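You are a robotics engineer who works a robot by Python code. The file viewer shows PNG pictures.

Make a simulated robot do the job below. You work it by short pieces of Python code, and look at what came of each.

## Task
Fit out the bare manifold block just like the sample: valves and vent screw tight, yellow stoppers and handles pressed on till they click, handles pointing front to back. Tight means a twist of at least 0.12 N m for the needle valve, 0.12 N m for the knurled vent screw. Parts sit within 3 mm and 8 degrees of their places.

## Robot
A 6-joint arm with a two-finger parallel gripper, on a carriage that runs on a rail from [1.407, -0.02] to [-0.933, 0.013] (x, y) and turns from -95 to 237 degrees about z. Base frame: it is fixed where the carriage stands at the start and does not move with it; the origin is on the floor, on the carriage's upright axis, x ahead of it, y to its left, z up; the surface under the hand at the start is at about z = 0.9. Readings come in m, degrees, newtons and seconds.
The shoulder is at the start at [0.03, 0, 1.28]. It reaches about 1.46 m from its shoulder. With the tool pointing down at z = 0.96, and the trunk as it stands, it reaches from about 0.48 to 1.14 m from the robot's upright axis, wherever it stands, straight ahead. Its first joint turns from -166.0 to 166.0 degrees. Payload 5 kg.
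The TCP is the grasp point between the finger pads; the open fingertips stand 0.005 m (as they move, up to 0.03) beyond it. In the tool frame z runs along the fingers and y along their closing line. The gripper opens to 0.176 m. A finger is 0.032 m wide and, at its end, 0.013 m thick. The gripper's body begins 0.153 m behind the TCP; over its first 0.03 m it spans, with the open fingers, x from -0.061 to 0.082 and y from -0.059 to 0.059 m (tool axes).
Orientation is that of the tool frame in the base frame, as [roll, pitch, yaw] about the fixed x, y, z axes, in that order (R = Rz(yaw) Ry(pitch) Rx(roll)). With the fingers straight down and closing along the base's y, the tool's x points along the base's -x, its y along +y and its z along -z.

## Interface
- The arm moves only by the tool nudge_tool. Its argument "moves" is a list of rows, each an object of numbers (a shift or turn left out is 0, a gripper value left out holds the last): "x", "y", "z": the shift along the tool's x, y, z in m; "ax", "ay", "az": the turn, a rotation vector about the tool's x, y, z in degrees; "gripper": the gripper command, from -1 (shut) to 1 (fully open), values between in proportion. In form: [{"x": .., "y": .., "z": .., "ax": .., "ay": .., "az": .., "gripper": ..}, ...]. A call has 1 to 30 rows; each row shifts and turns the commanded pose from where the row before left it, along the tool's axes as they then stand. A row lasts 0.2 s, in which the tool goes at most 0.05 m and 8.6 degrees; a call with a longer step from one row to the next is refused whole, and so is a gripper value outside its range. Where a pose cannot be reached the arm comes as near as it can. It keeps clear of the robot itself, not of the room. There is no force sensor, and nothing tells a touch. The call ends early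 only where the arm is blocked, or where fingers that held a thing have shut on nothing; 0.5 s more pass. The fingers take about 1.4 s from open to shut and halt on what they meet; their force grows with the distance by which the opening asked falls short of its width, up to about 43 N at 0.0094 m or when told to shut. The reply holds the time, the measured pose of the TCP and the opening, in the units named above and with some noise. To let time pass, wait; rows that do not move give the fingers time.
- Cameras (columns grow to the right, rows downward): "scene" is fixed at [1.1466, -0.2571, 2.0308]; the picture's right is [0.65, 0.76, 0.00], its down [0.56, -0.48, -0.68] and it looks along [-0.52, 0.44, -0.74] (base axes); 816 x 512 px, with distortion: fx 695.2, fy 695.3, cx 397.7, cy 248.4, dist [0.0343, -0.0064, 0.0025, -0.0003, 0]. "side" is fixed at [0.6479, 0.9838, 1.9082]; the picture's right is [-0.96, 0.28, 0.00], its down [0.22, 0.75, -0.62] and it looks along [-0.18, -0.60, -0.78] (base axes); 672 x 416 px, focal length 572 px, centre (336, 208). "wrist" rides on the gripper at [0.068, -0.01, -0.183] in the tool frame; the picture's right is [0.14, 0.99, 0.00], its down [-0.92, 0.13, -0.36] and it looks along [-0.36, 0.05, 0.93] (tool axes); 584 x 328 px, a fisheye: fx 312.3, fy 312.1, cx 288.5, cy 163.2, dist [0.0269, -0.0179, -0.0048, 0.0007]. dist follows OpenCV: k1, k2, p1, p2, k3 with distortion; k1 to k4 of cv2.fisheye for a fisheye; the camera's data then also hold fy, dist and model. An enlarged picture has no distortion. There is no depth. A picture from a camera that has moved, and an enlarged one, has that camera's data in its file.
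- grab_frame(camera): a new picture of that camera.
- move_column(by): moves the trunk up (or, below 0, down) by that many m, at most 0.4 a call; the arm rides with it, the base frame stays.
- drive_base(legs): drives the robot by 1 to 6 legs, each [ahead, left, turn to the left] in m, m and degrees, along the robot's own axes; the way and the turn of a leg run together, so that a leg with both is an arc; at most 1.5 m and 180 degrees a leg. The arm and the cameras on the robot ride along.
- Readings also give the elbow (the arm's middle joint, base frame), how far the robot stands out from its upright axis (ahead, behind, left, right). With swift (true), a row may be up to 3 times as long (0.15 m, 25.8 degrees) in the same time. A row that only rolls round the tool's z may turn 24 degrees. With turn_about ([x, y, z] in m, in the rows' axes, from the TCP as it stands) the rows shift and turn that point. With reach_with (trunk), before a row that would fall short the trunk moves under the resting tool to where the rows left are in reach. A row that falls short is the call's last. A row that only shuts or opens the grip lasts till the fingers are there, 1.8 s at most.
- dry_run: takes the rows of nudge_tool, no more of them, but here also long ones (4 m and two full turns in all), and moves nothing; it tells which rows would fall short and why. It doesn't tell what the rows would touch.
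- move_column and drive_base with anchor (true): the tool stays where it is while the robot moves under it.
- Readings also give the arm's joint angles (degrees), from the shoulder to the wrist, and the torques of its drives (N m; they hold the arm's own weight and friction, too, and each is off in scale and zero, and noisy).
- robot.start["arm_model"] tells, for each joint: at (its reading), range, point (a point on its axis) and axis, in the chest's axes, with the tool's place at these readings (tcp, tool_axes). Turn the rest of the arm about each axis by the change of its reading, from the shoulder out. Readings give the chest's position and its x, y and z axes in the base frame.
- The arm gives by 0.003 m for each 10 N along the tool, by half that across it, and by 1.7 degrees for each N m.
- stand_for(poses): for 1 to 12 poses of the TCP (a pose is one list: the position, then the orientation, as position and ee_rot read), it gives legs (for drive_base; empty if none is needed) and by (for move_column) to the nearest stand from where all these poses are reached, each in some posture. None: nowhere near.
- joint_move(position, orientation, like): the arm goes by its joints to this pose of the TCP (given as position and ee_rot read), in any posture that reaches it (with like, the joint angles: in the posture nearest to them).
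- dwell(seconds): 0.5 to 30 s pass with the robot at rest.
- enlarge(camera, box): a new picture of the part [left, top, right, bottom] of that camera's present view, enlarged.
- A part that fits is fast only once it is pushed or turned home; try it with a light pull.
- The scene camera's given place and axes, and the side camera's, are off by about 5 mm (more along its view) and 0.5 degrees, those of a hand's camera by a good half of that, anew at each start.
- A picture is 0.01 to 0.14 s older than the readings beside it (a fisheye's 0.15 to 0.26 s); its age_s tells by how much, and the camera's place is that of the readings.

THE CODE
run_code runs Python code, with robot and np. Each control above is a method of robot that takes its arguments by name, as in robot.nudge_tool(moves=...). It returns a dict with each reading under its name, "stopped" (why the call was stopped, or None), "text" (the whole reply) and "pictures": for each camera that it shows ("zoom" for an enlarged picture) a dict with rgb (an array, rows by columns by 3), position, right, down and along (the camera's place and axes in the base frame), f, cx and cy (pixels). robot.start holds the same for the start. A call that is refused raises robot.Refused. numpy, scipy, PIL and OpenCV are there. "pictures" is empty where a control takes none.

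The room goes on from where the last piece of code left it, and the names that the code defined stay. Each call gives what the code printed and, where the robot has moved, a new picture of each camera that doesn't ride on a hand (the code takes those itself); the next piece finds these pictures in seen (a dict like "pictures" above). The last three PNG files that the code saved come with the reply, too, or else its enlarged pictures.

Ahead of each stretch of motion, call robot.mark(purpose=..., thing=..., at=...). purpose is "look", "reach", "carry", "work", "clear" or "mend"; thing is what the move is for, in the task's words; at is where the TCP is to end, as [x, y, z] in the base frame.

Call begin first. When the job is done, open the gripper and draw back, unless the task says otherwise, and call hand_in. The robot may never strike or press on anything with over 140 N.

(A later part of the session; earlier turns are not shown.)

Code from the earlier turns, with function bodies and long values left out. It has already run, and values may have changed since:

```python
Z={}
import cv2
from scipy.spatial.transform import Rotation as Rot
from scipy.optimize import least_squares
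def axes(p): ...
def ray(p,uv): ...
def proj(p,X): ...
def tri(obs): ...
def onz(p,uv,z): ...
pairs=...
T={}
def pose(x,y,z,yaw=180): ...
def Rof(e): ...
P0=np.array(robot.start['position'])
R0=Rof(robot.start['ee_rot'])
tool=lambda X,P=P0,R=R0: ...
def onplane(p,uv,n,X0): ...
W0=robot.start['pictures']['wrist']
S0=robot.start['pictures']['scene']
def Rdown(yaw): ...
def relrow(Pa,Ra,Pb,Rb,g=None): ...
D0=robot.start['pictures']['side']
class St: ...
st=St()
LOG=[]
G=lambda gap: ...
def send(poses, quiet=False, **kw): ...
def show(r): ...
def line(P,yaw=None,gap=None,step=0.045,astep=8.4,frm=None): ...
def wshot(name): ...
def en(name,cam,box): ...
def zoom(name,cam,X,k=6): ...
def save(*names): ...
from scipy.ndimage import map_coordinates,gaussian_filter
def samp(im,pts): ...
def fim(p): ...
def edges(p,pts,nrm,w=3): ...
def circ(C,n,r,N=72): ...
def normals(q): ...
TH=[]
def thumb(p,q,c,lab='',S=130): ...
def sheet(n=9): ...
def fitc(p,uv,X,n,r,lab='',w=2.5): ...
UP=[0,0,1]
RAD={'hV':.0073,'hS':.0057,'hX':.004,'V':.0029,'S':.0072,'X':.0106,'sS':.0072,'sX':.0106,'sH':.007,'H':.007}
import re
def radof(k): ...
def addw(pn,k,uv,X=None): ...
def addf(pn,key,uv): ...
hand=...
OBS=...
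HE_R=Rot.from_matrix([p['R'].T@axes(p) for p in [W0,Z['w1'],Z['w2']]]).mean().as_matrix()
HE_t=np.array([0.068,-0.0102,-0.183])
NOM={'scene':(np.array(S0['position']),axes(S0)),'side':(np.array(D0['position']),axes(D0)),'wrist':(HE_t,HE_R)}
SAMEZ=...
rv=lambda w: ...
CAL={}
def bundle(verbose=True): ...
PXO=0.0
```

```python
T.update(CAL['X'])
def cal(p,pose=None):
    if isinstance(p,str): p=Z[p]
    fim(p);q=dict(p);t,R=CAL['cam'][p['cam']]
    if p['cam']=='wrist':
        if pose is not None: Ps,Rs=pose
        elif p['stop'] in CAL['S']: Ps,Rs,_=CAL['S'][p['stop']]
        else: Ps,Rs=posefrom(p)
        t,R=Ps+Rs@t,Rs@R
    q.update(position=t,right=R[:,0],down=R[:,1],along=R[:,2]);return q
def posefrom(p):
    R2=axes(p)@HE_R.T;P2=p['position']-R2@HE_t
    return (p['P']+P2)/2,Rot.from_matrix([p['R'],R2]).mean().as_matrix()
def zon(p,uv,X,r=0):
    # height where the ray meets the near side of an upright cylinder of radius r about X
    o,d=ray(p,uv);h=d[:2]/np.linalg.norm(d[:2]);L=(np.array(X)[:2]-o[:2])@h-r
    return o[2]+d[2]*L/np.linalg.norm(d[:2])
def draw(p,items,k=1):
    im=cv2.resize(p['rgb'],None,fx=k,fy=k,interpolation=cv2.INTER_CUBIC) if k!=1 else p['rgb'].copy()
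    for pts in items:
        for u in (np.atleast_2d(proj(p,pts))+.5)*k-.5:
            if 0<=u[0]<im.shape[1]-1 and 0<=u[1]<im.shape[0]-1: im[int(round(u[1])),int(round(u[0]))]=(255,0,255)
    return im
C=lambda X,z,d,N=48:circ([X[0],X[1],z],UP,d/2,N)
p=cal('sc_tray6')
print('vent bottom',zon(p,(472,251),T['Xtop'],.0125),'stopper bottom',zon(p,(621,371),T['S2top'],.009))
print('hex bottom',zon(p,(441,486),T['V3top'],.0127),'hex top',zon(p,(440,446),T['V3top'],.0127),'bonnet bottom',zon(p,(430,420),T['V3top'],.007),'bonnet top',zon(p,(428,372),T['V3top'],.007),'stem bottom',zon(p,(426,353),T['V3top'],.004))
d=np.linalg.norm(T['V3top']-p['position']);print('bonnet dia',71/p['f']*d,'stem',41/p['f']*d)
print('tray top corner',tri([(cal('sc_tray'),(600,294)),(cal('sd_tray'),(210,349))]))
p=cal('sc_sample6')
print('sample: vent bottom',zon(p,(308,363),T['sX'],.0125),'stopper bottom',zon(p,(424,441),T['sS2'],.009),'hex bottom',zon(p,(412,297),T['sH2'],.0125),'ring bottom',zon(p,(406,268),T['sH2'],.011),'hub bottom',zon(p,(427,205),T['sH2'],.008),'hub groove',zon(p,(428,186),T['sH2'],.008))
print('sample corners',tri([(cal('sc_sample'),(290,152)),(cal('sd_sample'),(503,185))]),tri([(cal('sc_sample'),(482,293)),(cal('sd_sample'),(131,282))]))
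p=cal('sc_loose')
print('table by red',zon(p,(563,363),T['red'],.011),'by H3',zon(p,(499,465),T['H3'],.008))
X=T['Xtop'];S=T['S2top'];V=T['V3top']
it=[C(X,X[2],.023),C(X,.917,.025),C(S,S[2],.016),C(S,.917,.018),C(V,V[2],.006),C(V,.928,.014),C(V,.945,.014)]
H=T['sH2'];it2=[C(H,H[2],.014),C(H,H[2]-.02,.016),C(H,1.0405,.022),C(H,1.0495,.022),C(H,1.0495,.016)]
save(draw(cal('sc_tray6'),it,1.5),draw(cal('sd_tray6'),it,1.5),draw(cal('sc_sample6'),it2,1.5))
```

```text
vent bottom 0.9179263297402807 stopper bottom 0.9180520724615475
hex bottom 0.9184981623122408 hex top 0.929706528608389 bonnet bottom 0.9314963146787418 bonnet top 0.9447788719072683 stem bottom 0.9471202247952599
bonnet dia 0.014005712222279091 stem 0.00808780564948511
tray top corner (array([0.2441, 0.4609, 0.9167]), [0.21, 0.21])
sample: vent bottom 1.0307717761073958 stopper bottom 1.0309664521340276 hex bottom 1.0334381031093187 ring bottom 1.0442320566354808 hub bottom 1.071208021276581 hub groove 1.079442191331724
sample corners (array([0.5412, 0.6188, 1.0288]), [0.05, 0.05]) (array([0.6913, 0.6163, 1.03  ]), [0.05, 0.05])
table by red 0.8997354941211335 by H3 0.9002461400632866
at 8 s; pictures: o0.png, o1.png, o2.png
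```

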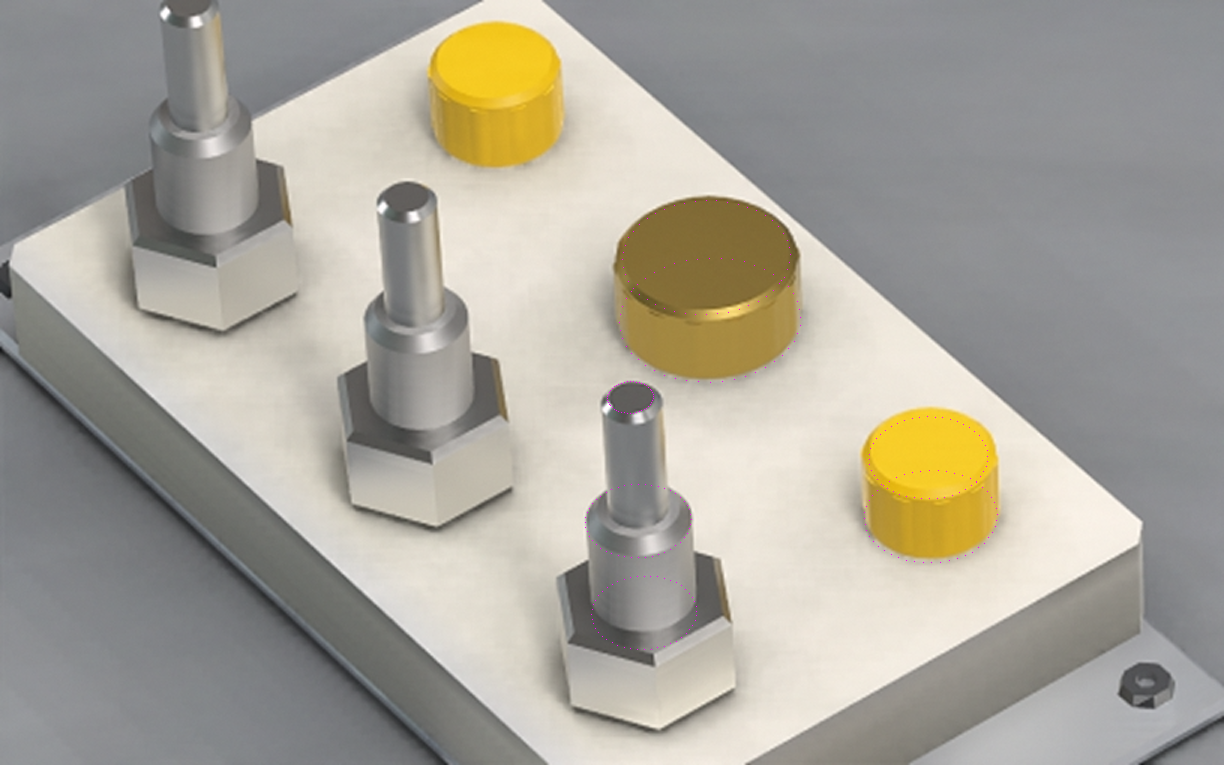

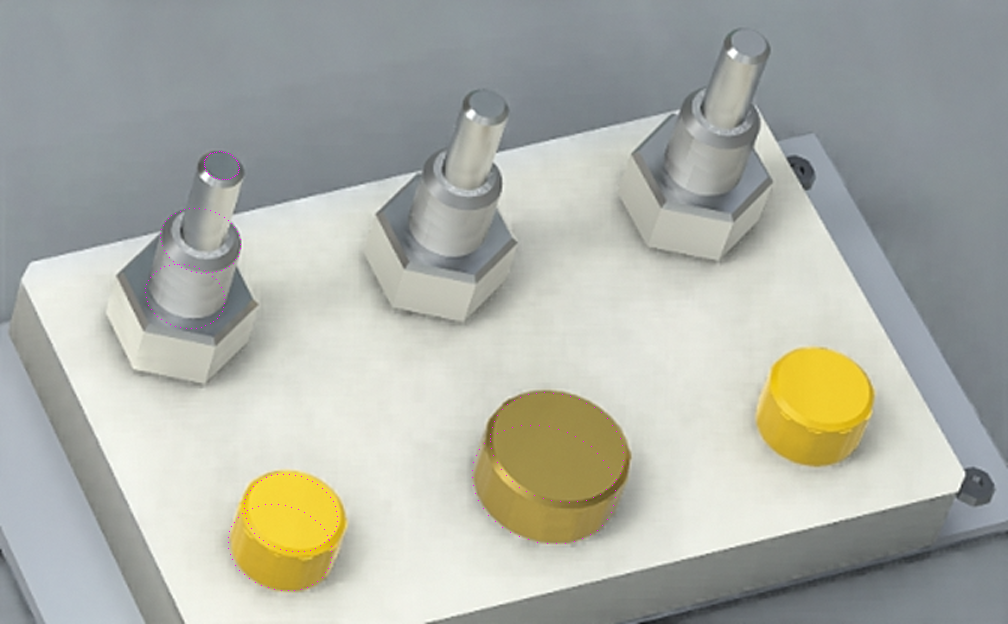

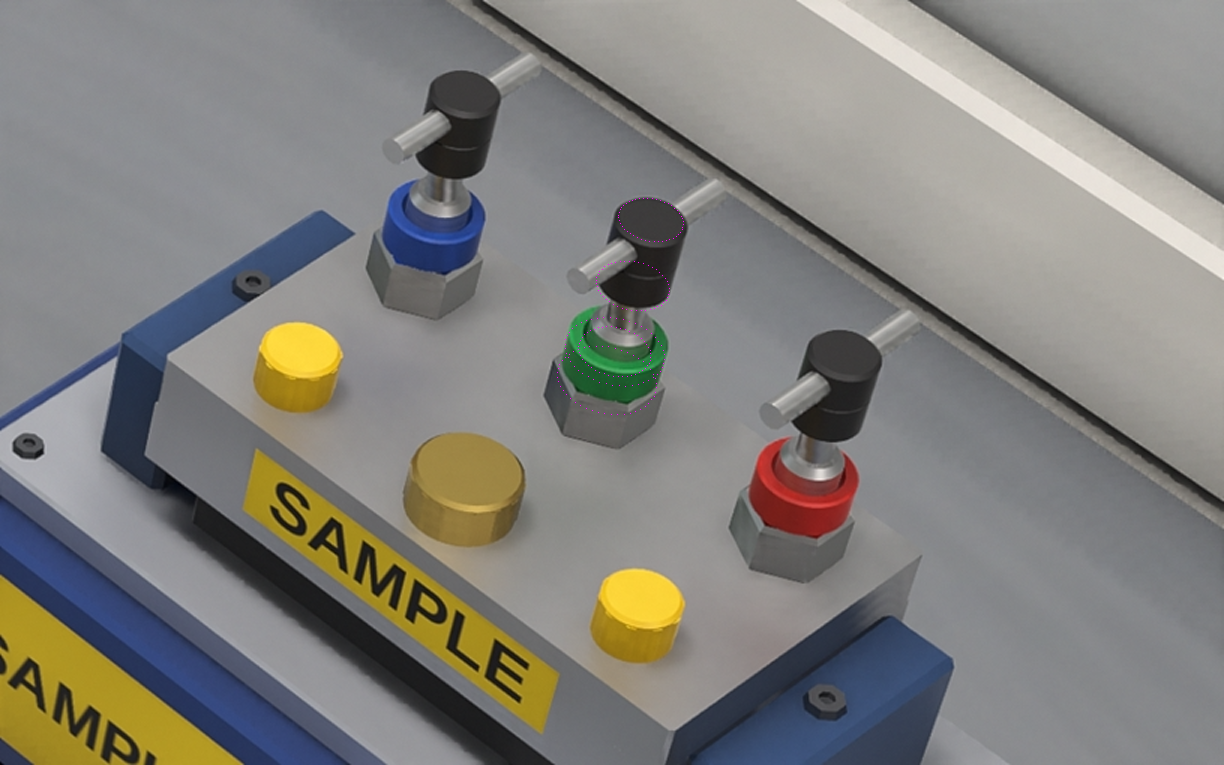

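```python
robot.mark(purpose='reach',thing='knurled vent screw',at=[0.1736,0.4413,0.950])
st.P=st.P+np.array([0.0007,0.0001,0.0001]);st.R=rv(np.radians([0.2,0.2,0.1]))@st.R
send(line([0.1736,0.4413,0.985])+line([0.1736,0.4413,0.9505],step=0.02,frm=(np.array([0.1736,0.4413,0.985]),st.yaw,st.gap)))
def look(tag,X=None,k=5,kw=3.5):
    X=st.P+[0,0,-0.03] if X is None else np.array(X)
    zoom('w_'+tag,'wrist',X,kw);zoom('sc_'+tag,'scene',X+[0,0,.03],k);zoom('sd_'+tag,'side',X+[0,0,.03],k)
    save('w_'+tag,'sc_'+tag,'sd_'+tag)
    Pm,Rm=posefrom(Z['w_'+tag]);print('mean pose err',np.round((Pm-st.P)*1000,1),np.round(Rot.from_matrix(Rm@st.R.T).as_rotvec(degrees=True),2))
look('g3',kw=2.4)
```

```text
t9.3 [0.1739, 0.4407, 0.9528] yaw 269.0 err [ 0.3 -0.6  2.3] [-0.1  0.   0.1] gap 0.0413 j7 -37.5 tq [1.37, -53.53, -0.81, -7.01, 0.02, 0.55, -0.18]
mean pose err [-0.5 -0.9  2.6] [-0.15  0.04  0.12]
at 9 s; pictures: scene, side, o0.png, o1.png, o2.png
```

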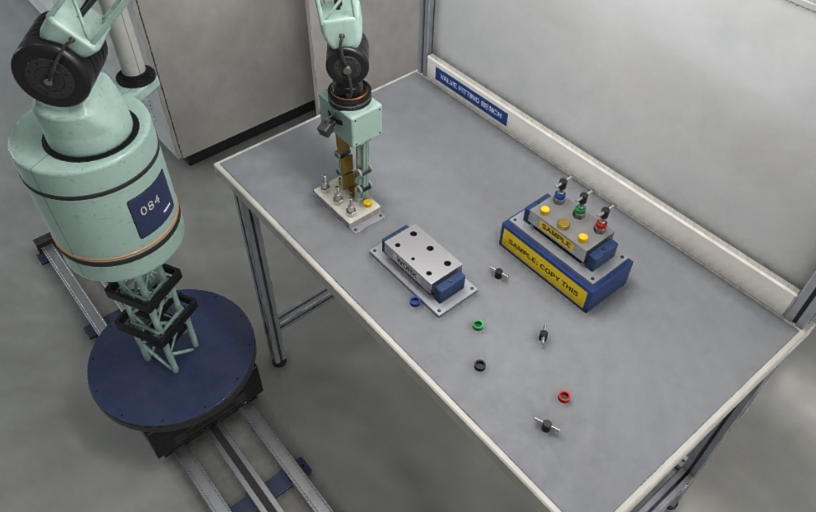

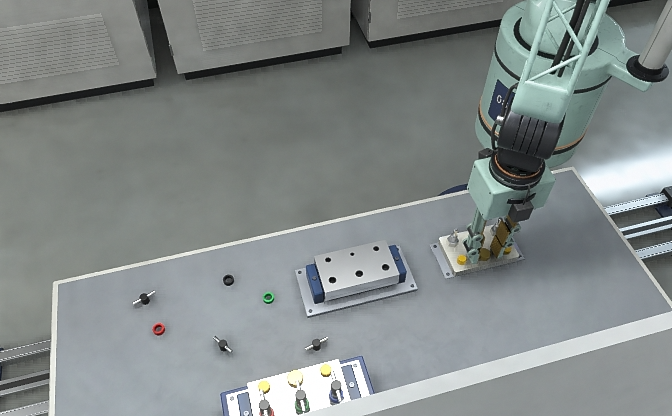

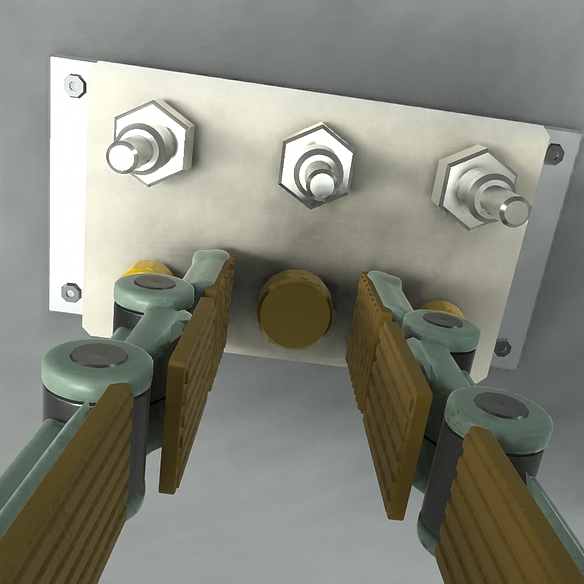

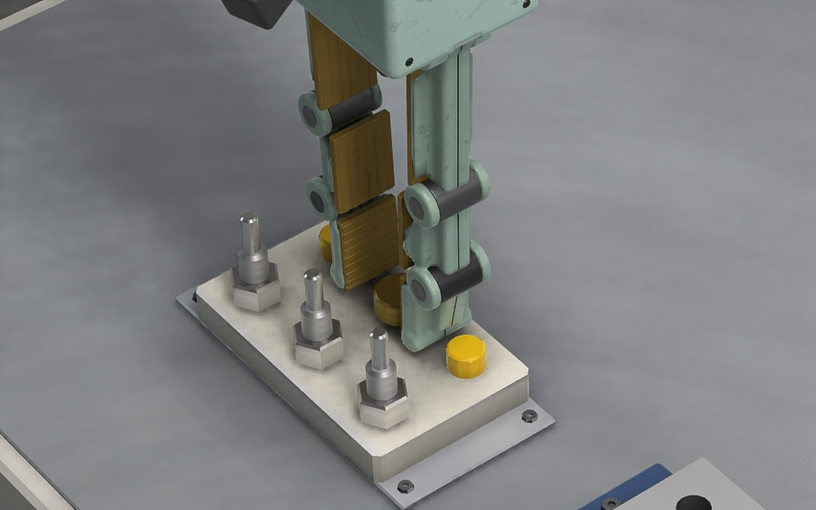

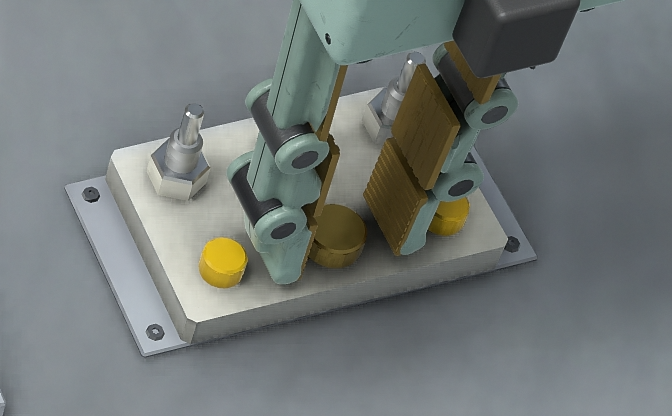

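```python
def capX(k,gap):
    f=CAL['f'];lv,sx,sy=k;return np.array([sx*f[0],sy*(gap/2+f[lv]),f[2+lv]+CAL['tip'](gap)-f[8]])
def findc(p,X,n,r,lab,srch=6,dark=True,tol=.07):
    q=proj(p,circ(X,n,r,36));c=proj(p,X);H,W=p['rgb'].shape[:2]
    if q.min()<4 or q[:,0].max()>W-5 or q[:,1].max()>H-5: return None
    nr=normals(q);im=fim(p);g=np.arange(-srch,srch+.1,1.);sh=np.array([(a,b) for a in g for b in g])
    o=samp(im,sh[:,None]+(q+1.3*nr)[None]);i=samp(im,sh[:,None]+(q-1.3*nr)[None])
    d=(o-i)[...,1] if dark else np.linalg.norm(o-i,axis=-1)
    j=np.minimum(d,25).mean(1).argmax()
    if (d[j]>6).mean()<0.8: return None
    cc,rr=fitc(p,c+sh[j],X,n,r,lab,w=1.5)
    return cc if abs(rr/r-1)<tol else None
FEAT={'V1top':(.003,False),'V2top':(.003,False),'V3top':(.003,False),'hV1':(.00765,True),'hV2':(.00765,True),'hV3':(.00765,True),'hS1':(.00595,True),'hS2':(.00595,True),'hX':(.00415,True)}
HP={}
def handpose(tag,keep=True):
    w=Z['w_'+tag];Pm,Rm=posefrom(w);gap=w['gap'];ob=[]
    for pn in('sc_'+tag,'sd_'+tag):
        p=cal(pn)
        for k in [(l,a,b) for l in(1,2) for a in(-1,1) for b in(-1,1)]:
            X=Pm+Rm@capX(k,gap);v=p['position']-X;v/=np.linalg.norm(v)
            if v@Rm[:,0]*k[1]<0.2: continue
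            c=findc(p,X,Rm[:,0],.00543,pn)
            if c is not None: ob.append((pn,k,c,.4))
    p=cal('w_'+tag,(Pm,Rm))
    for k,(r,dk) in FEAT.items():
        c=findc(p,T[k],UP,r,k,srch=8,dark=dk,tol=.04 if dk else .08)
        if c is not None: ob.append(('w_'+tag,k,c,.4 if dk else .7))
    def res(x):
        P=Pm+x[:3]/1000;R=rv(x[3:6]/1000)@Rm;out=list(x/np.array([.4,.4,.4,1.3,1.3,1.3,.6]))
        for pn,k,uv,sg in ob:
            e=proj(cal(pn,(P,R)),P+R@capX(k,gap+x[6]/1000) if isinstance(k,tuple) else T[k])-uv;sg=np.hypot(sg,.25);out+=list(e/sg/(1+e@e/(2*sg)**2)**.4)
        return out
    s=least_squares(res,np.zeros(7));P=Pm+s.x[:3]/1000;R=rv(s.x[3:6]/1000)@Rm;HP[tag]=(P,R)
    print(tag,'n',len(ob),[o[0][:2] for o in ob].count('sc'),[o[0][:2] for o in ob].count('sd'),'chi2 %.1f'%(2*s.cost),'true P',P,'vs reading',np.round(s.x[:3],1),'vs cmd',np.round((P-st.P)*1000,1),'tilt',np.round(Rot.from_matrix(R@st.R.T).as_rotvec(degrees=True),2),'tip',P+R@[0,0,CAL['tip'](gap)])
    if keep:
        global OBS;OBS=[o for o in OBS if o[0] not in('w_'+tag,'sc_'+tag,'sd_'+tag)]+ob
    return P,R
TH.clear();P,R=handpose('g3')
print('screw top in tool',(T['Xtop']-P)@R)
X=T['Xtop'];save(sheet(),draw(cal('w_g3',(P,R)),[C(X,X[2],.023),C(X,.918,.025)],2))
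```

```text
g3 n 11 4 4 chi2 21.2 true P [0.1738 0.4412 0.9533] vs reading [0.7 0.8 0.2] vs cmd [ 0.2 -0.1  2.8] tilt [-0.18  0.03  0.1 ] tip [0.1738 0.4411 0.9228]
screw top in tool [-0.0002  0.0002  0.0246]
at 9 s; pictures: o0.png, o1.png
```

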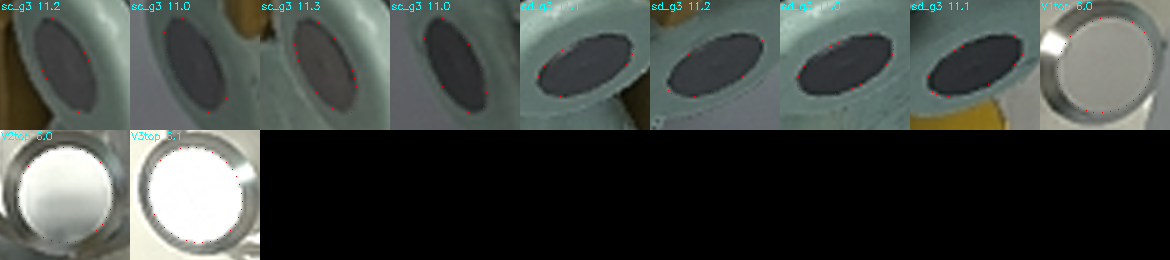

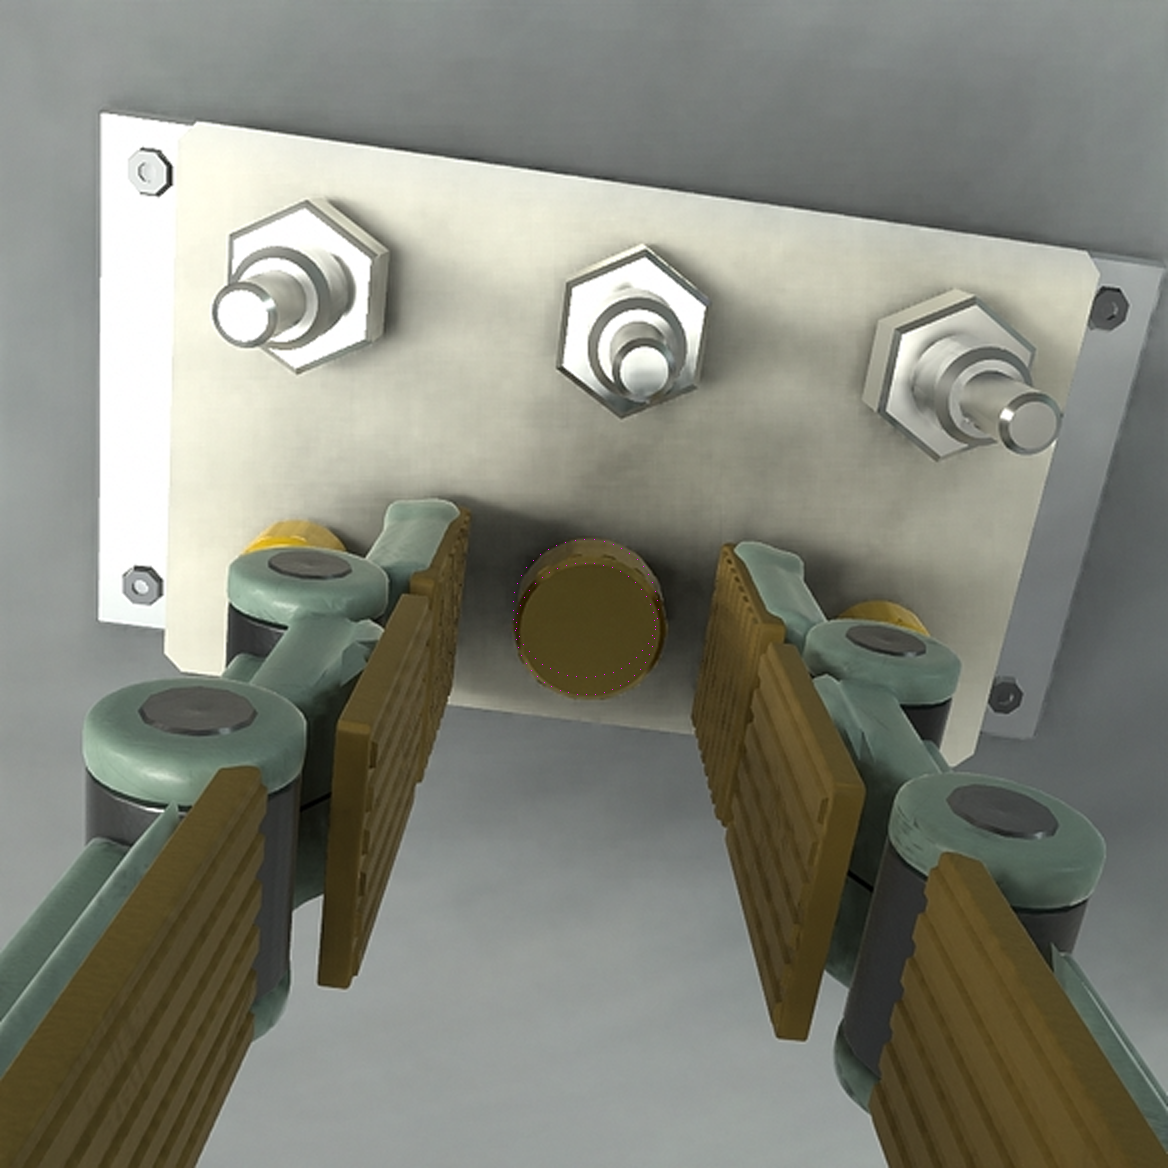

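```python
def grip(gap): return send([(st.P.copy(),st.yaw,gap)])
Pg=st.P+[0,0,-0.002]
send([(Pg,st.yaw,0.036),(Pg,st.yaw,0.017)])
look('g4',kw=2.4);handpose('g4')
robot.mark(purpose='carry',thing='knurled vent screw',at=[0.4429,0.3863,0.995])
send(line(st.P+[0,0,0.05],step=0.025))
look('g5',kw=2.4);handpose('g5');TH.clear()
```

```text
t10.6 [0.1728, 0.4407, 0.9513] yaw 269.0 err [-0.8 -0.6  2.8] [-0.  -0.1  0.1] gap 0.0242 j7 -37.3 tq [0.44, -55.61, -0.2, -5.93, -0.18, 0.33, 0.09]
mean pose err [-0.3 -0.8  3. ] [-0.05 -0.04  0.17]
g4 n 11 4 4 chi2 11.1 true P [0.1737 0.4408 0.9512] vs reading [ 0.5  0.4 -0.4] vs cmd [ 0.1 -0.5  2.7] tilt [-0.09 -0.01  0.09] tip [0.1737 0.4408 0.9213]
t11.5 [0.1728, 0.4394, 0.9978] yaw 269.0 err [-0.8 -1.9 -0.7] [-0.1 -0.1  0.1] gap 0.0242 j7 -37.8 tq [0.92, -55.94, -0.44, -8.03, -0.15, 0.03, 0.01]
mean pose err [-0.8 -1.9  0.3] [-0.09 -0.02  0.15]
g5 n 11 4 4 chi2 17.5 true P [0.1736 0.4399 0.9997] vs reading [0.9 0.5 0.9] vs cmd [ 0.  -1.4  1.2] tilt [-0.12 -0.04  0.12] tip [0.1737 0.4398 0.9699]
at 11 s; pictures: scene, side, o0.png, o1.png, o2.png
```

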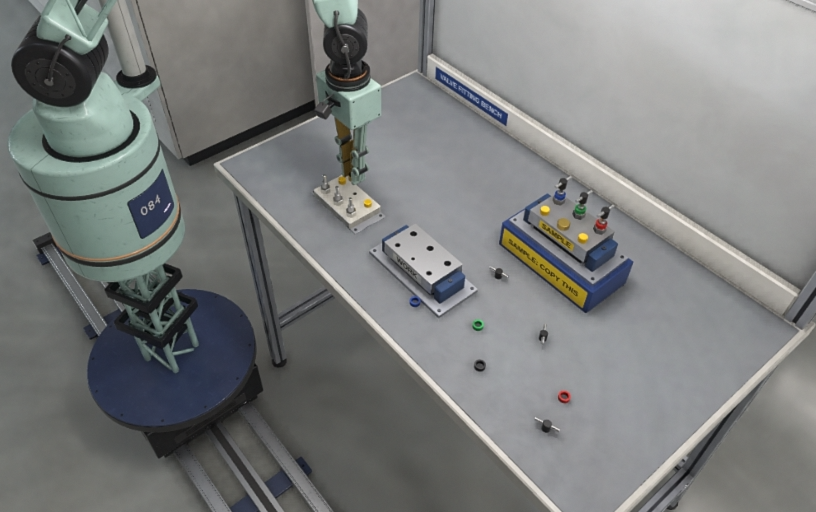

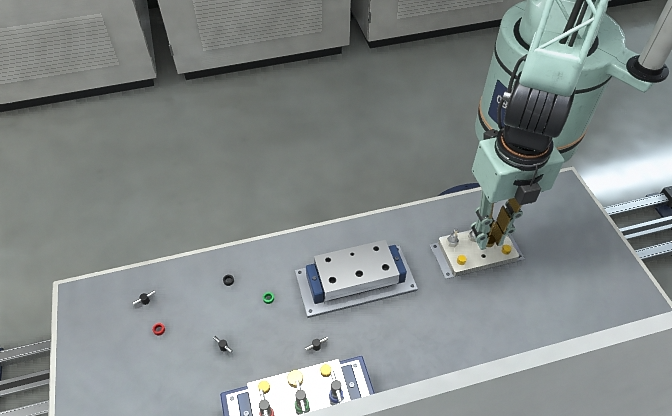

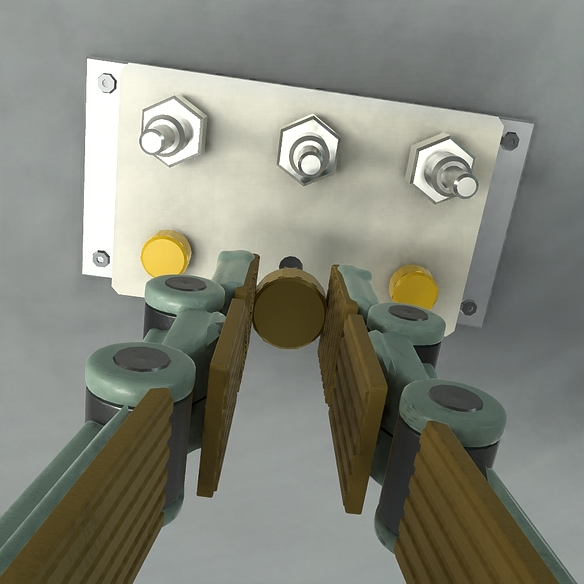

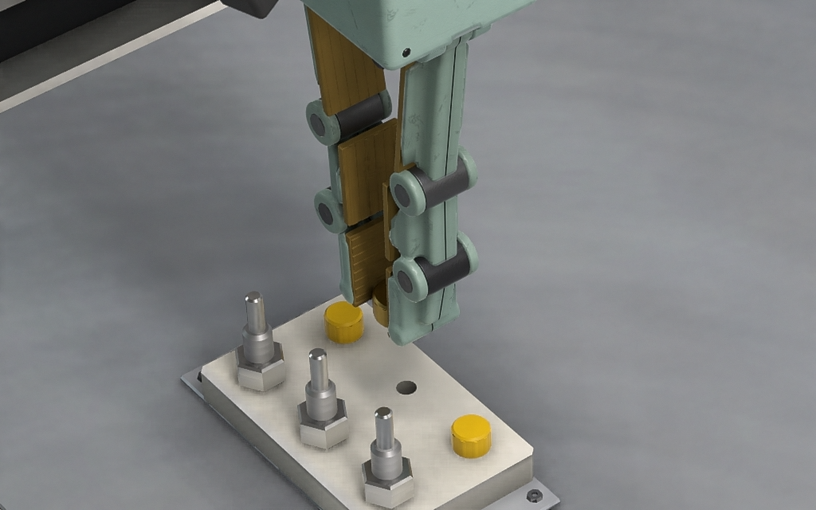

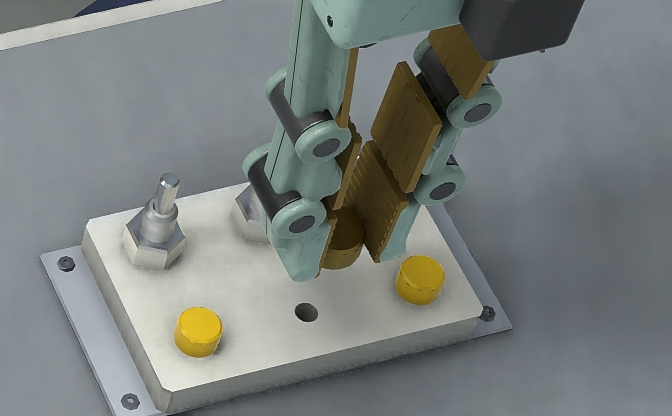

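```python
from scipy.interpolate import PchipInterpolator
def curve(way,yaw=None,gap=None,step=0.042,astep=8.4,ease=True,g0=0.,g1=1.,y0=0.,y1=1.):
    W=np.array([st.P]+[np.array(w,float) for w in way]);s=np.r_[0,np.cumsum(np.linalg.norm(np.diff(W,axis=0),axis=1))];F=PchipInterpolator(s/s[-1],W)
    yaw=st.yaw if yaw is None else yaw;gap=st.gap if gap is None else gap
    for n in range(2,80):
        u=np.arange(n+1)/n;e=0.45*u+0.55*(3*u**2-2*u**3) if ease else u
        Q=F(e);Y=st.yaw+(yaw-st.yaw)*np.clip((u-y0)/(y1-y0),0,1);Gp=st.gap+(gap-st.gap)*np.clip((u-g0)/(g1-g0),0,1)
        if np.linalg.norm(np.diff(Q,axis=0),axis=1).max()<=step and np.abs(np.diff(Y)).max()<=astep: break
    return [(Q[i],Y[i],Gp[i]) for i in range(1,n+1)]
st.P=st.P+np.array([0,-0.0007,0.0019])
h=T['hX']
send(curve([[0.23,0.43,1.028],[0.40,0.394,1.032],[h[0],h[1],1.017]],yaw=378))
look('g6',kw=2.0);P,R=handpose('g6');TH.clear()
```

```text
t14.5 [0.4439, 0.3864, 1.0172] yaw 378.0 err [1.  0.1 0.2] [-0.5  0.3  0. ] gap 0.0175 j7 -166.7 tq [1.02, -64.51, -0.94, -13.38, 0.11, 0.44, -0.09]
mean pose err [ 1.  -0.9  0.4] [-0.48  0.28  0.01]
g6 n 12 4 4 chi2 28.2 true P [0.4439 0.3862 1.0174] vs reading [-0.1  0.8 -0. ] vs cmd [ 1.  -0.1  0.4] tilt [-0.48  0.34  0.03] tip [0.4437 0.386  0.988 ]
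at 14 s; pictures: scene, side, o0.png, o1.png, o2.png
```

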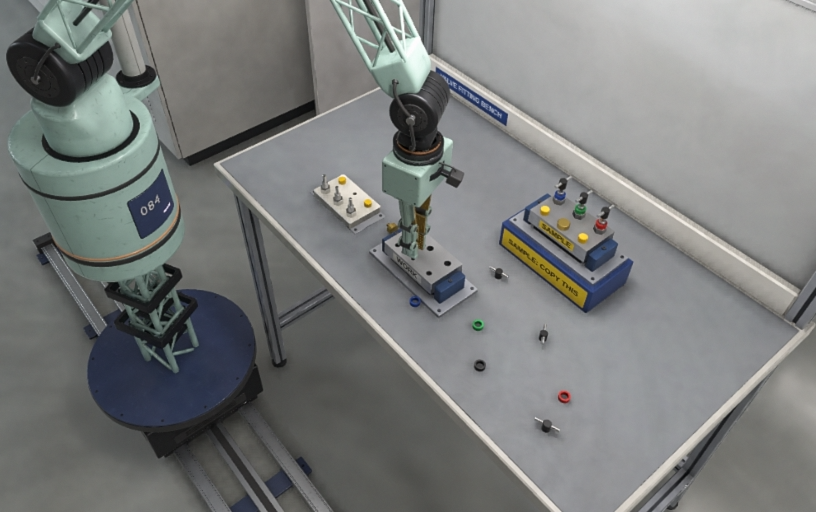

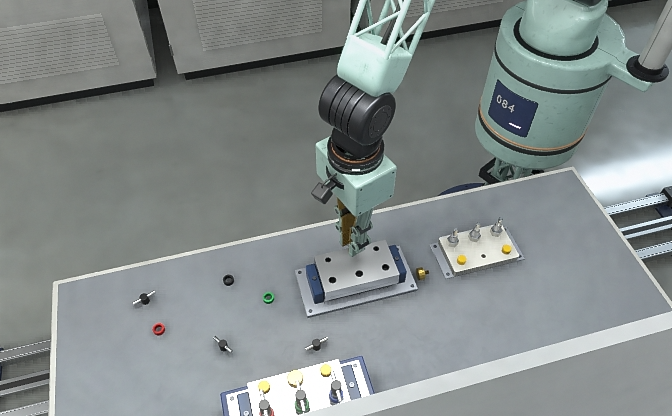

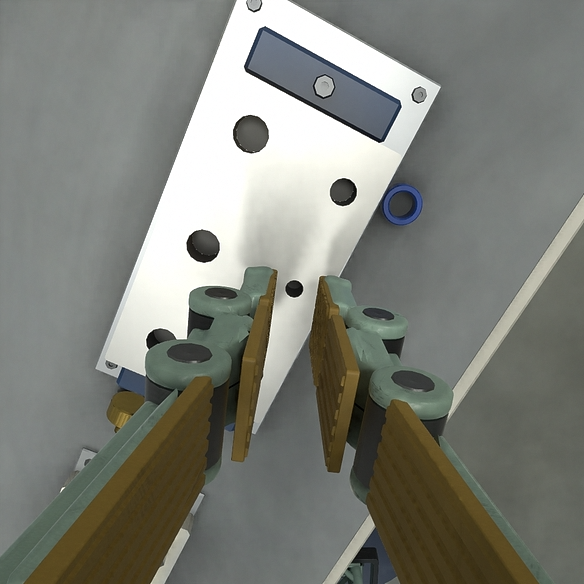

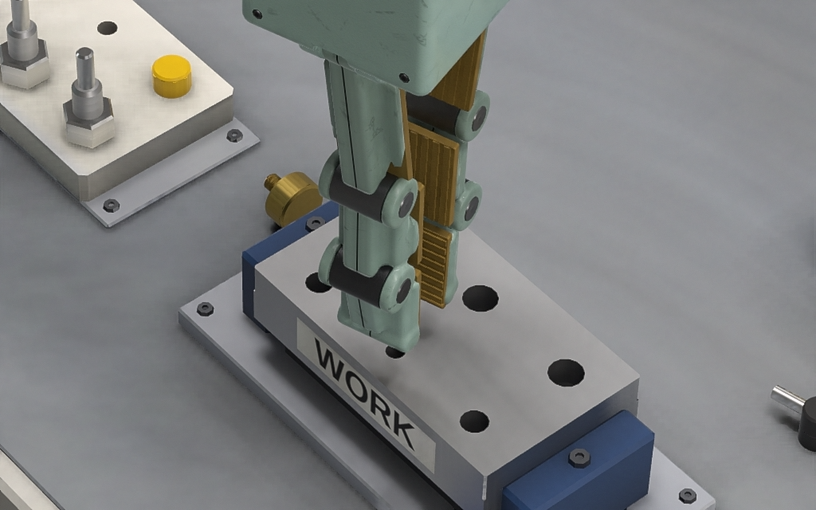

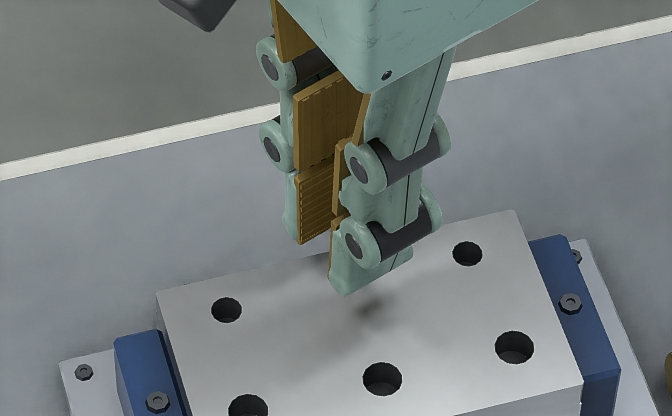

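```python
print(st.r['text'])
Xd=tri([(cal('sc_g6'),(296,201)),(dict(D0),(421,273))])[0];print(Xd)
zoom('sc_d','scene',Xd,12);zoom('sd_d','side',Xd,12);zoom('w_d','wrist',Xd,8)
save('sc_d','sd_d','w_d')
```

```text
t: 14.5
position: [0.4439, 0.3864, 1.0172]
ee_rot: [179.6, 0.4, 18.0]
finger_gap: 0.0175
joint angles: [-5.2, 41.0, 0.0, 110.4, -0.5, 29.0, -166.7]
joint torques: [1.02, -64.51, -0.94, -13.38, 0.11, 0.44, -0.09]
elbow: [0.2169, 0.2537, 1.7405]
joints allow a turn about the tool's z of: [340.0, 0.0]
trunk travel left (down, up): [-0.247, 0.103]
robot x, y, heading: [-0.2017, 0.0021, 25.9]
stands out: [1.706, 0.918, 0.55, 0.944]
chest position: [-0.2043, 0.0016, 1.2803]
chest axes: [[0.9005, 0.4348, 0.0001], [-0.4348, 0.9005, 0.0], [-0.0001, 0.0, 1.0]]
[0.3096 0.4396 0.9126]
at 14 s; pictures: o0.png, o1.png, o2.png
```

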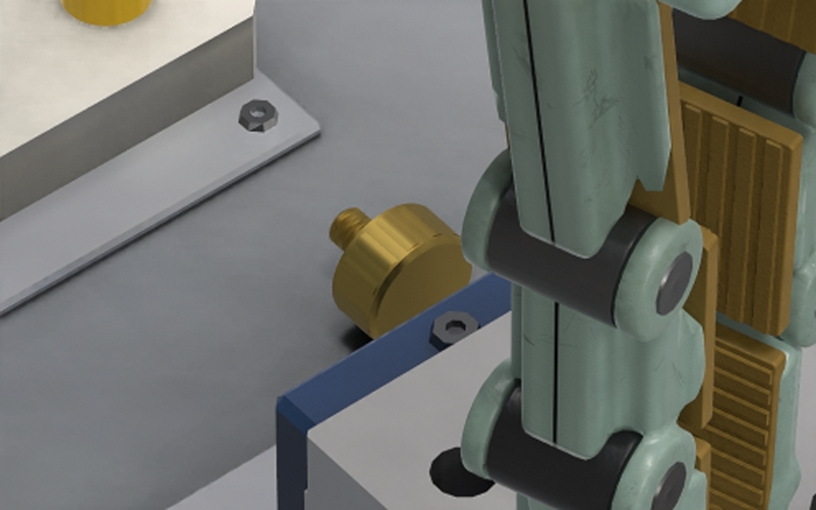

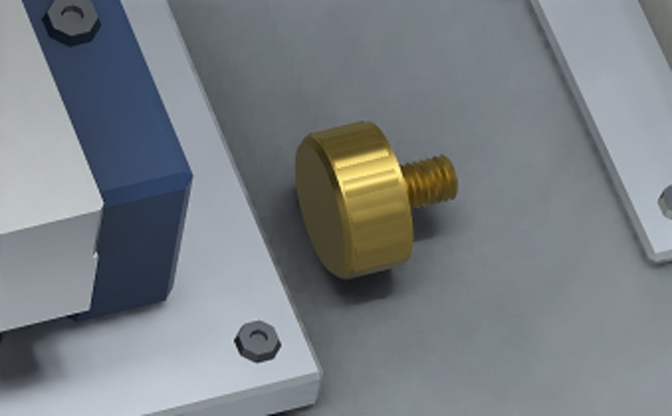

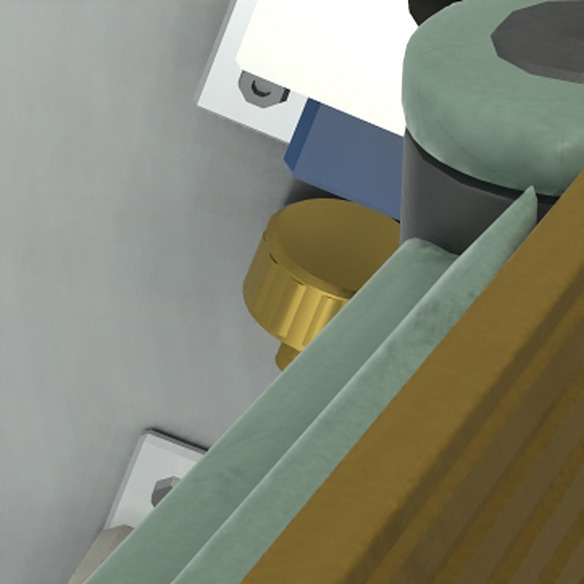

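```python
def crop(p,X,h=70,S=420,items=None):
    c=proj(p,X);k=S/(2*h);M=np.array([[k,0,S/2-k*c[0]],[0,k,S/2-k*c[1]]]);im=cv2.warpAffine(p['rgb'],M,(S,S),flags=cv2.INTER_CUBIC)
    for pts in items or []:
        for u in (np.atleast_2d(proj(p,pts))-c)*k+S/2: cv2.circle(im,(int(round(u[0])),int(round(u[1]))),1,(255,0,255),-1)
    return im
rows=[]
for tag in('g4','g5'):
    P,R=HP[tag];X=P+R@[0,0,0.0225]
    rows.append(np.hstack([crop(cal(n+'_'+tag,(P,R)),X,70,400,[C(X,X[2],.023,24)]) for n in('w','sc','sd')]))
save(np.vstack(rows))
```

```text
at 14 s; pictures: o0.png
```

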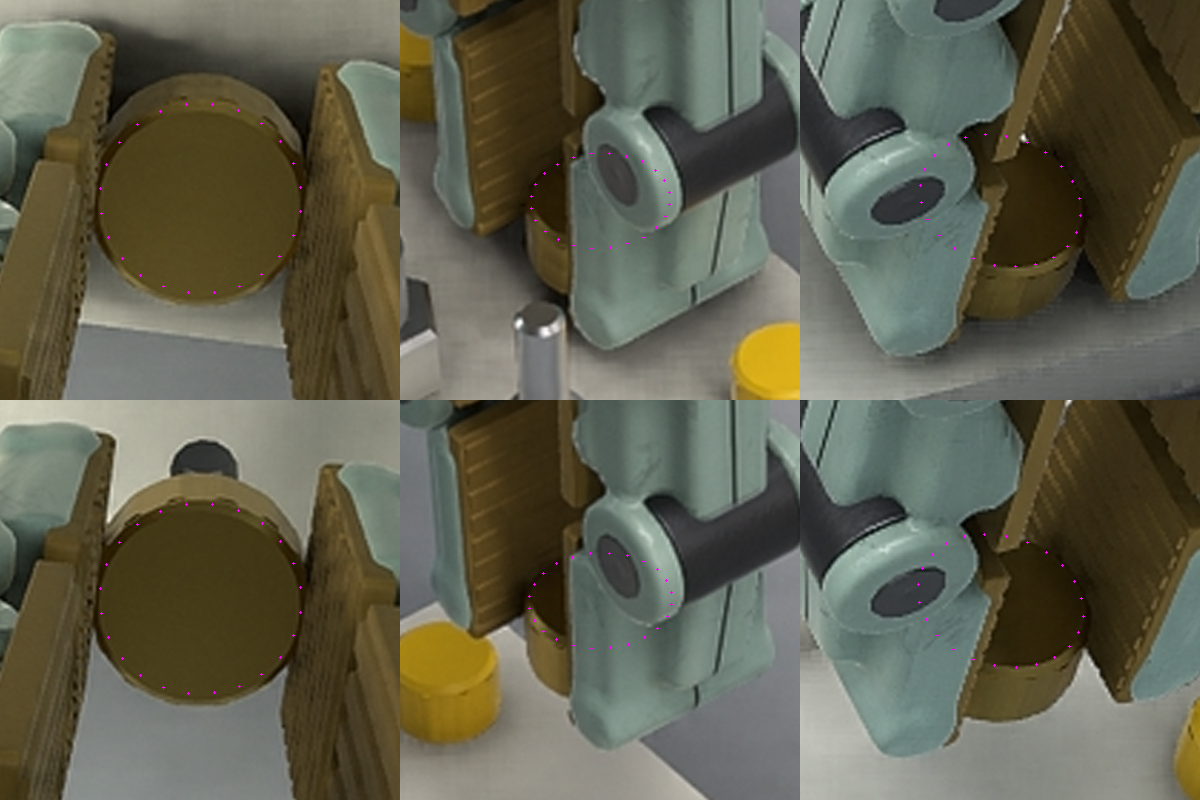

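```python
a,b=Z['w_g4'],Z['w_g5'];print(a['cx'],a['cy'],a['f'],b['cx'],b['cy'],b['f'])
ims=[]
for tag in('g4','g5','g6'):
    p=cal('w_'+tag,(np.zeros(3),np.eye(3)));g=Z['w_'+tag]['gap'];tp=CAL['tip'](g)
    it=[np.array([[sx*.016,sy*g/2,tp-dz] for sx in(-1,1) for sy in(-1,1) for dz in(0,.02,.04)])]
    if tag!='g6': it.append(circ([0,0,.0225],UP,.0115,24))
    ims.append(crop(p,[0,0,.02],70*p['f']/a['f'],600,it))
save(np.hstack(ims[:2]),ims[2])
ps,pd,pw=cal('sc_d'),cal('sd_d'),cal('w_d',HP['g6'])
print(tri([(ps,(430,296)),(pd,(321,207)),(pw,(340,241))]))
```

```text
289.1 338.5 666.9 291.8 334.4 667.6
(array([0.319 , 0.4401, 0.9099]), [1.23, 0.8, 1.28])
at 14 s; pictures: o0.png, o1.png
```

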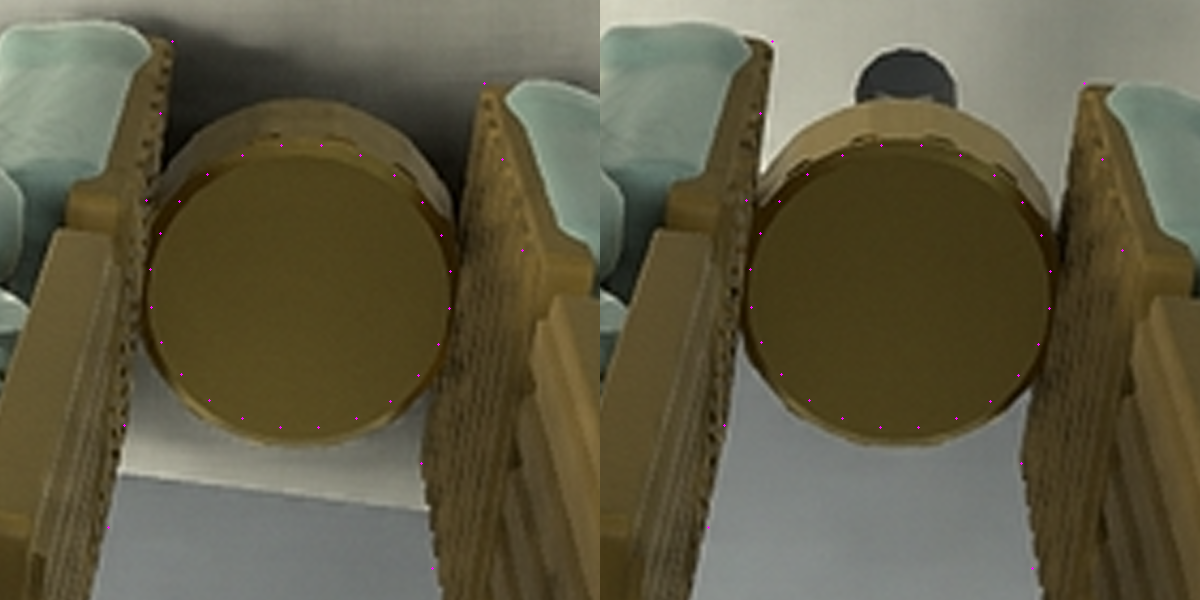

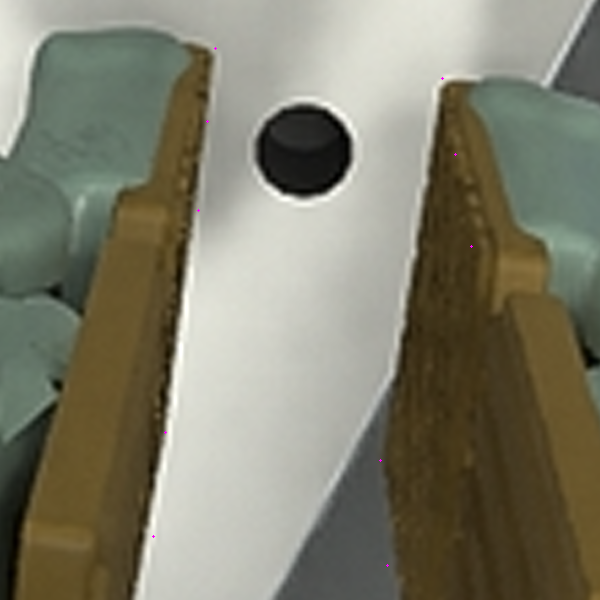

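```python
from scipy.spatial import ConvexHull
def polyres(q,N):
    q=np.vstack([q,q[:1]]);s=np.r_[0,np.cumsum(np.linalg.norm(np.diff(q,axis=0),axis=1))];t=np.arange(N)*s[-1]/N
    return np.c_[np.interp(t,s,q[:,0]),np.interp(t,s,q[:,1])]
def sil(p,parts,N=80):
    # parts: list of 3D point clouds, each convex; gives outline points, normals and part index of their union
    Q=[proj(p,x) for x in parts];Hs=[ConvexHull(q) for q in Q];out=[]
    for i,(q,h) in enumerate(zip(Q,Hs)):
        u=polyres(q[h.vertices],N);n=normals(u);k=np.ones(N,bool)
        for j,h2 in enumerate(Hs):
            if j!=i: k&=(u@h2.equations[:,:2].T+h2.equations[:,2]).max(1)>1.5
        H,W=p['rgb'].shape[:2];k&=(u[:,0]>3)&(u[:,1]>3)&(u[:,0]<W-4)&(u[:,1]<H-4)
        for occ in p.get('occ',[]):
            h2=ConvexHull(proj(p,occ));k&=(u@h2.equations[:,:2].T+h2.equations[:,2]).max(1)>2.5
        out.append((u[k],n[k]))
    return out
def fitsil(views,model,x0,sig,ws=(6,4,2,1.5)):
    x0=np.array(x0,float);sig=np.array(sig,float);y=np.zeros(len(x0))
    for w in ws:
        D=[]
        for p in views:
            for i,(u,n) in enumerate(sil(p,model(x0+y*sig))):
                if len(u)==0: continue
                off,g=edges(p,u,n,w);D.append((p,i,n,(u*n).sum(1)+off,np.clip(g/15,0,1)))
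        def res(y):
            M=model(x0+y*sig);out=[y*.7]
            for p,i,n,d,wt in D:
                e=(proj(p,M[i])@n.T).max(0)-d;out.append(wt*e/(1+(e/(w/4))**2)**.42)
            return np.concatenate(out)
        s=least_squares(res,y,diff_step=None);y=s.x
    return x0+y*sig
def showsil(p,parts,S=400,m=1.5):
    U=np.vstack([u for u,n in sil(p,parts,50)]);c=(U.min(0)+U.max(0))/2;h=np.abs(U-c).max()*m;k=S/(2*h)
    im=cv2.warpAffine(p['rgb'],np.array([[k,0,S/2-k*c[0]],[0,k,S/2-k*c[1]]]),(S,S),flags=cv2.INTER_CUBIC)
    for u in (U-c)*k+S/2: cv2.circle(im,(int(round(u[0])),int(round(u[1]))),1,(255,0,255),-1)
    return im
def rev(O,ax,prof,N=40): return np.vstack([circ(np.array(O)+np.array(ax)*s,ax,r,N) for s,r in prof])
def dirv(az,el): az,el=np.radians([az,el]);return np.array([np.cos(el)*np.cos(az),np.cos(el)*np.sin(az),np.sin(el)])
def mscrew(x):
    O=x[:3];ax=dirv(x[3],x[4]);r,h,rs,L=x[5:9]
    return [rev(O,ax,[(0,r-.001),(.001,r),(h-.001,r),(h,r-.001)]),rev(O,ax,[(h,rs),(h+L-.001,rs),(h+L,rs-.001)])]
def fingers(P,R,gap):
    tp=CAL['tip'](gap);out=[]
    for s in(-1,1):
        out.append(P+np.array([[a,s*(gap/2+b),tp-c] for a in(-.016,.016) for b,c in[(0,0),(.013,0),(.02,.04),(.02,.18),(0,.09)]])@R.T)
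        for lv in(1,2):
            c=capX((lv,1,s),gap);out.append(P+np.vstack([circ([a,c[1],c[2]],[1,0,0],.0115,12) for a in(-.017,.017)])@R.T)
    return out
ps['occ']=fingers(*HP['g6'],.0175)+[np.array([[x,y,z] for x in(.348,.368) for y in(.374,.455) for z in(.91,.948)])];pw['occ']=fingers(*HP['g6'],.0175)
xs=fitsil([ps,pd,pw],mscrew,[.319,.440,.911,180,0,.0125,.012,.0037,.010],[.003,.003,.003,10,5,.0005,.001,.001,.002],ws=(12,8,4,2,2))
print(xs*[1000,1000,1000,1,1,1000,1000,1000,1000])
print('clamp',tri([(cal('sc_work'),(307,45)),(cal('sd_work'),(556,187))]),tri([(cal('sc_work'),(197,109)),(cal('sd_work'),(509,67))]))
print('plate corner',onz(pd,(321,371),.9065),'bottom',zon(pd,(319,402),onz(pd,(321,371),.9065)))
save(np.hstack([showsil(p,mscrew(xs)) for p in(ps,pd,pw)]))
```

```text
[318.5877 440.3695 909.6187 178.8909   0.581   12.7948  12.4215   3.9358  11.7918]
clamp (array([0.3504, 0.4478, 0.9475]), [0.13, 0.13]) (array([0.3483, 0.3822, 0.9471]), [0.52, 0.52])
plate corner [0.3291 0.4689 0.9065] bottom 0.8964720247152602
at 14 s; pictures: o0.png
```

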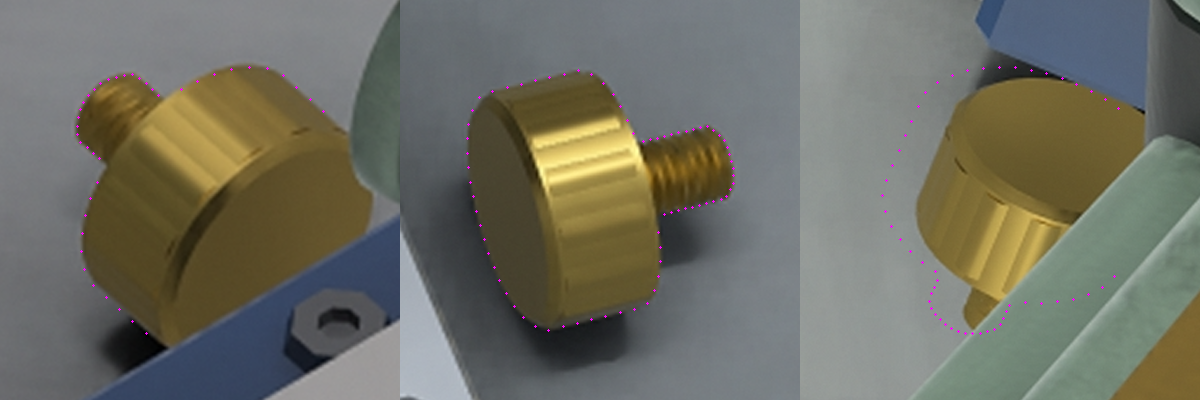

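```python
print([(n,Z[n]['age_s']) for n in('sc_d','sd_d','w_d')])
r=robot.dwell(seconds=1.0);st.r=r;LOG.append((st.P.copy(),st.yaw,st.gap,r));show(r)
zoom('sc_d2','scene',Xd,12);zoom('sd_d2','side',Xd,12);zoom('w_d2','wrist',Xd,8)
ps2,pd2,pw2=cal('sc_d2'),cal('sd_d2'),cal('w_d2',HP['g6']);ps2['occ']=ps['occ'];pw2['occ']=pw['occ']
save(np.hstack([showsil(p,mscrew(xs)) for p in(ps2,pd2,pw2)]),np.hstack([showsil(p,mscrew(xs)) for p in(cal('sc_g6'),cal('w_g6',HP['g6']))]),draw(cal('w_g6',HP['g6']),[C(T[k],T[k][2],.006) for k in T if k[:2] in('wb','tb','hV','hS')],2))
```

```text
[('sc_d', 0.014), ('sd_d', 0.021), ('w_d', 0.229)]
t15.5 [0.4437, 0.3864, 1.0173] yaw 378.0 err [0.8 0.1 0.3] [-0.4 -0.  -0.3] gap 0.0175 j7 -166.1 tq [0.83, -64.56, -0.61, -12.2, 0.03, 0.21, 0.2]
at 15 s; pictures: scene, side, o0.png, o1.png, o2.png
```

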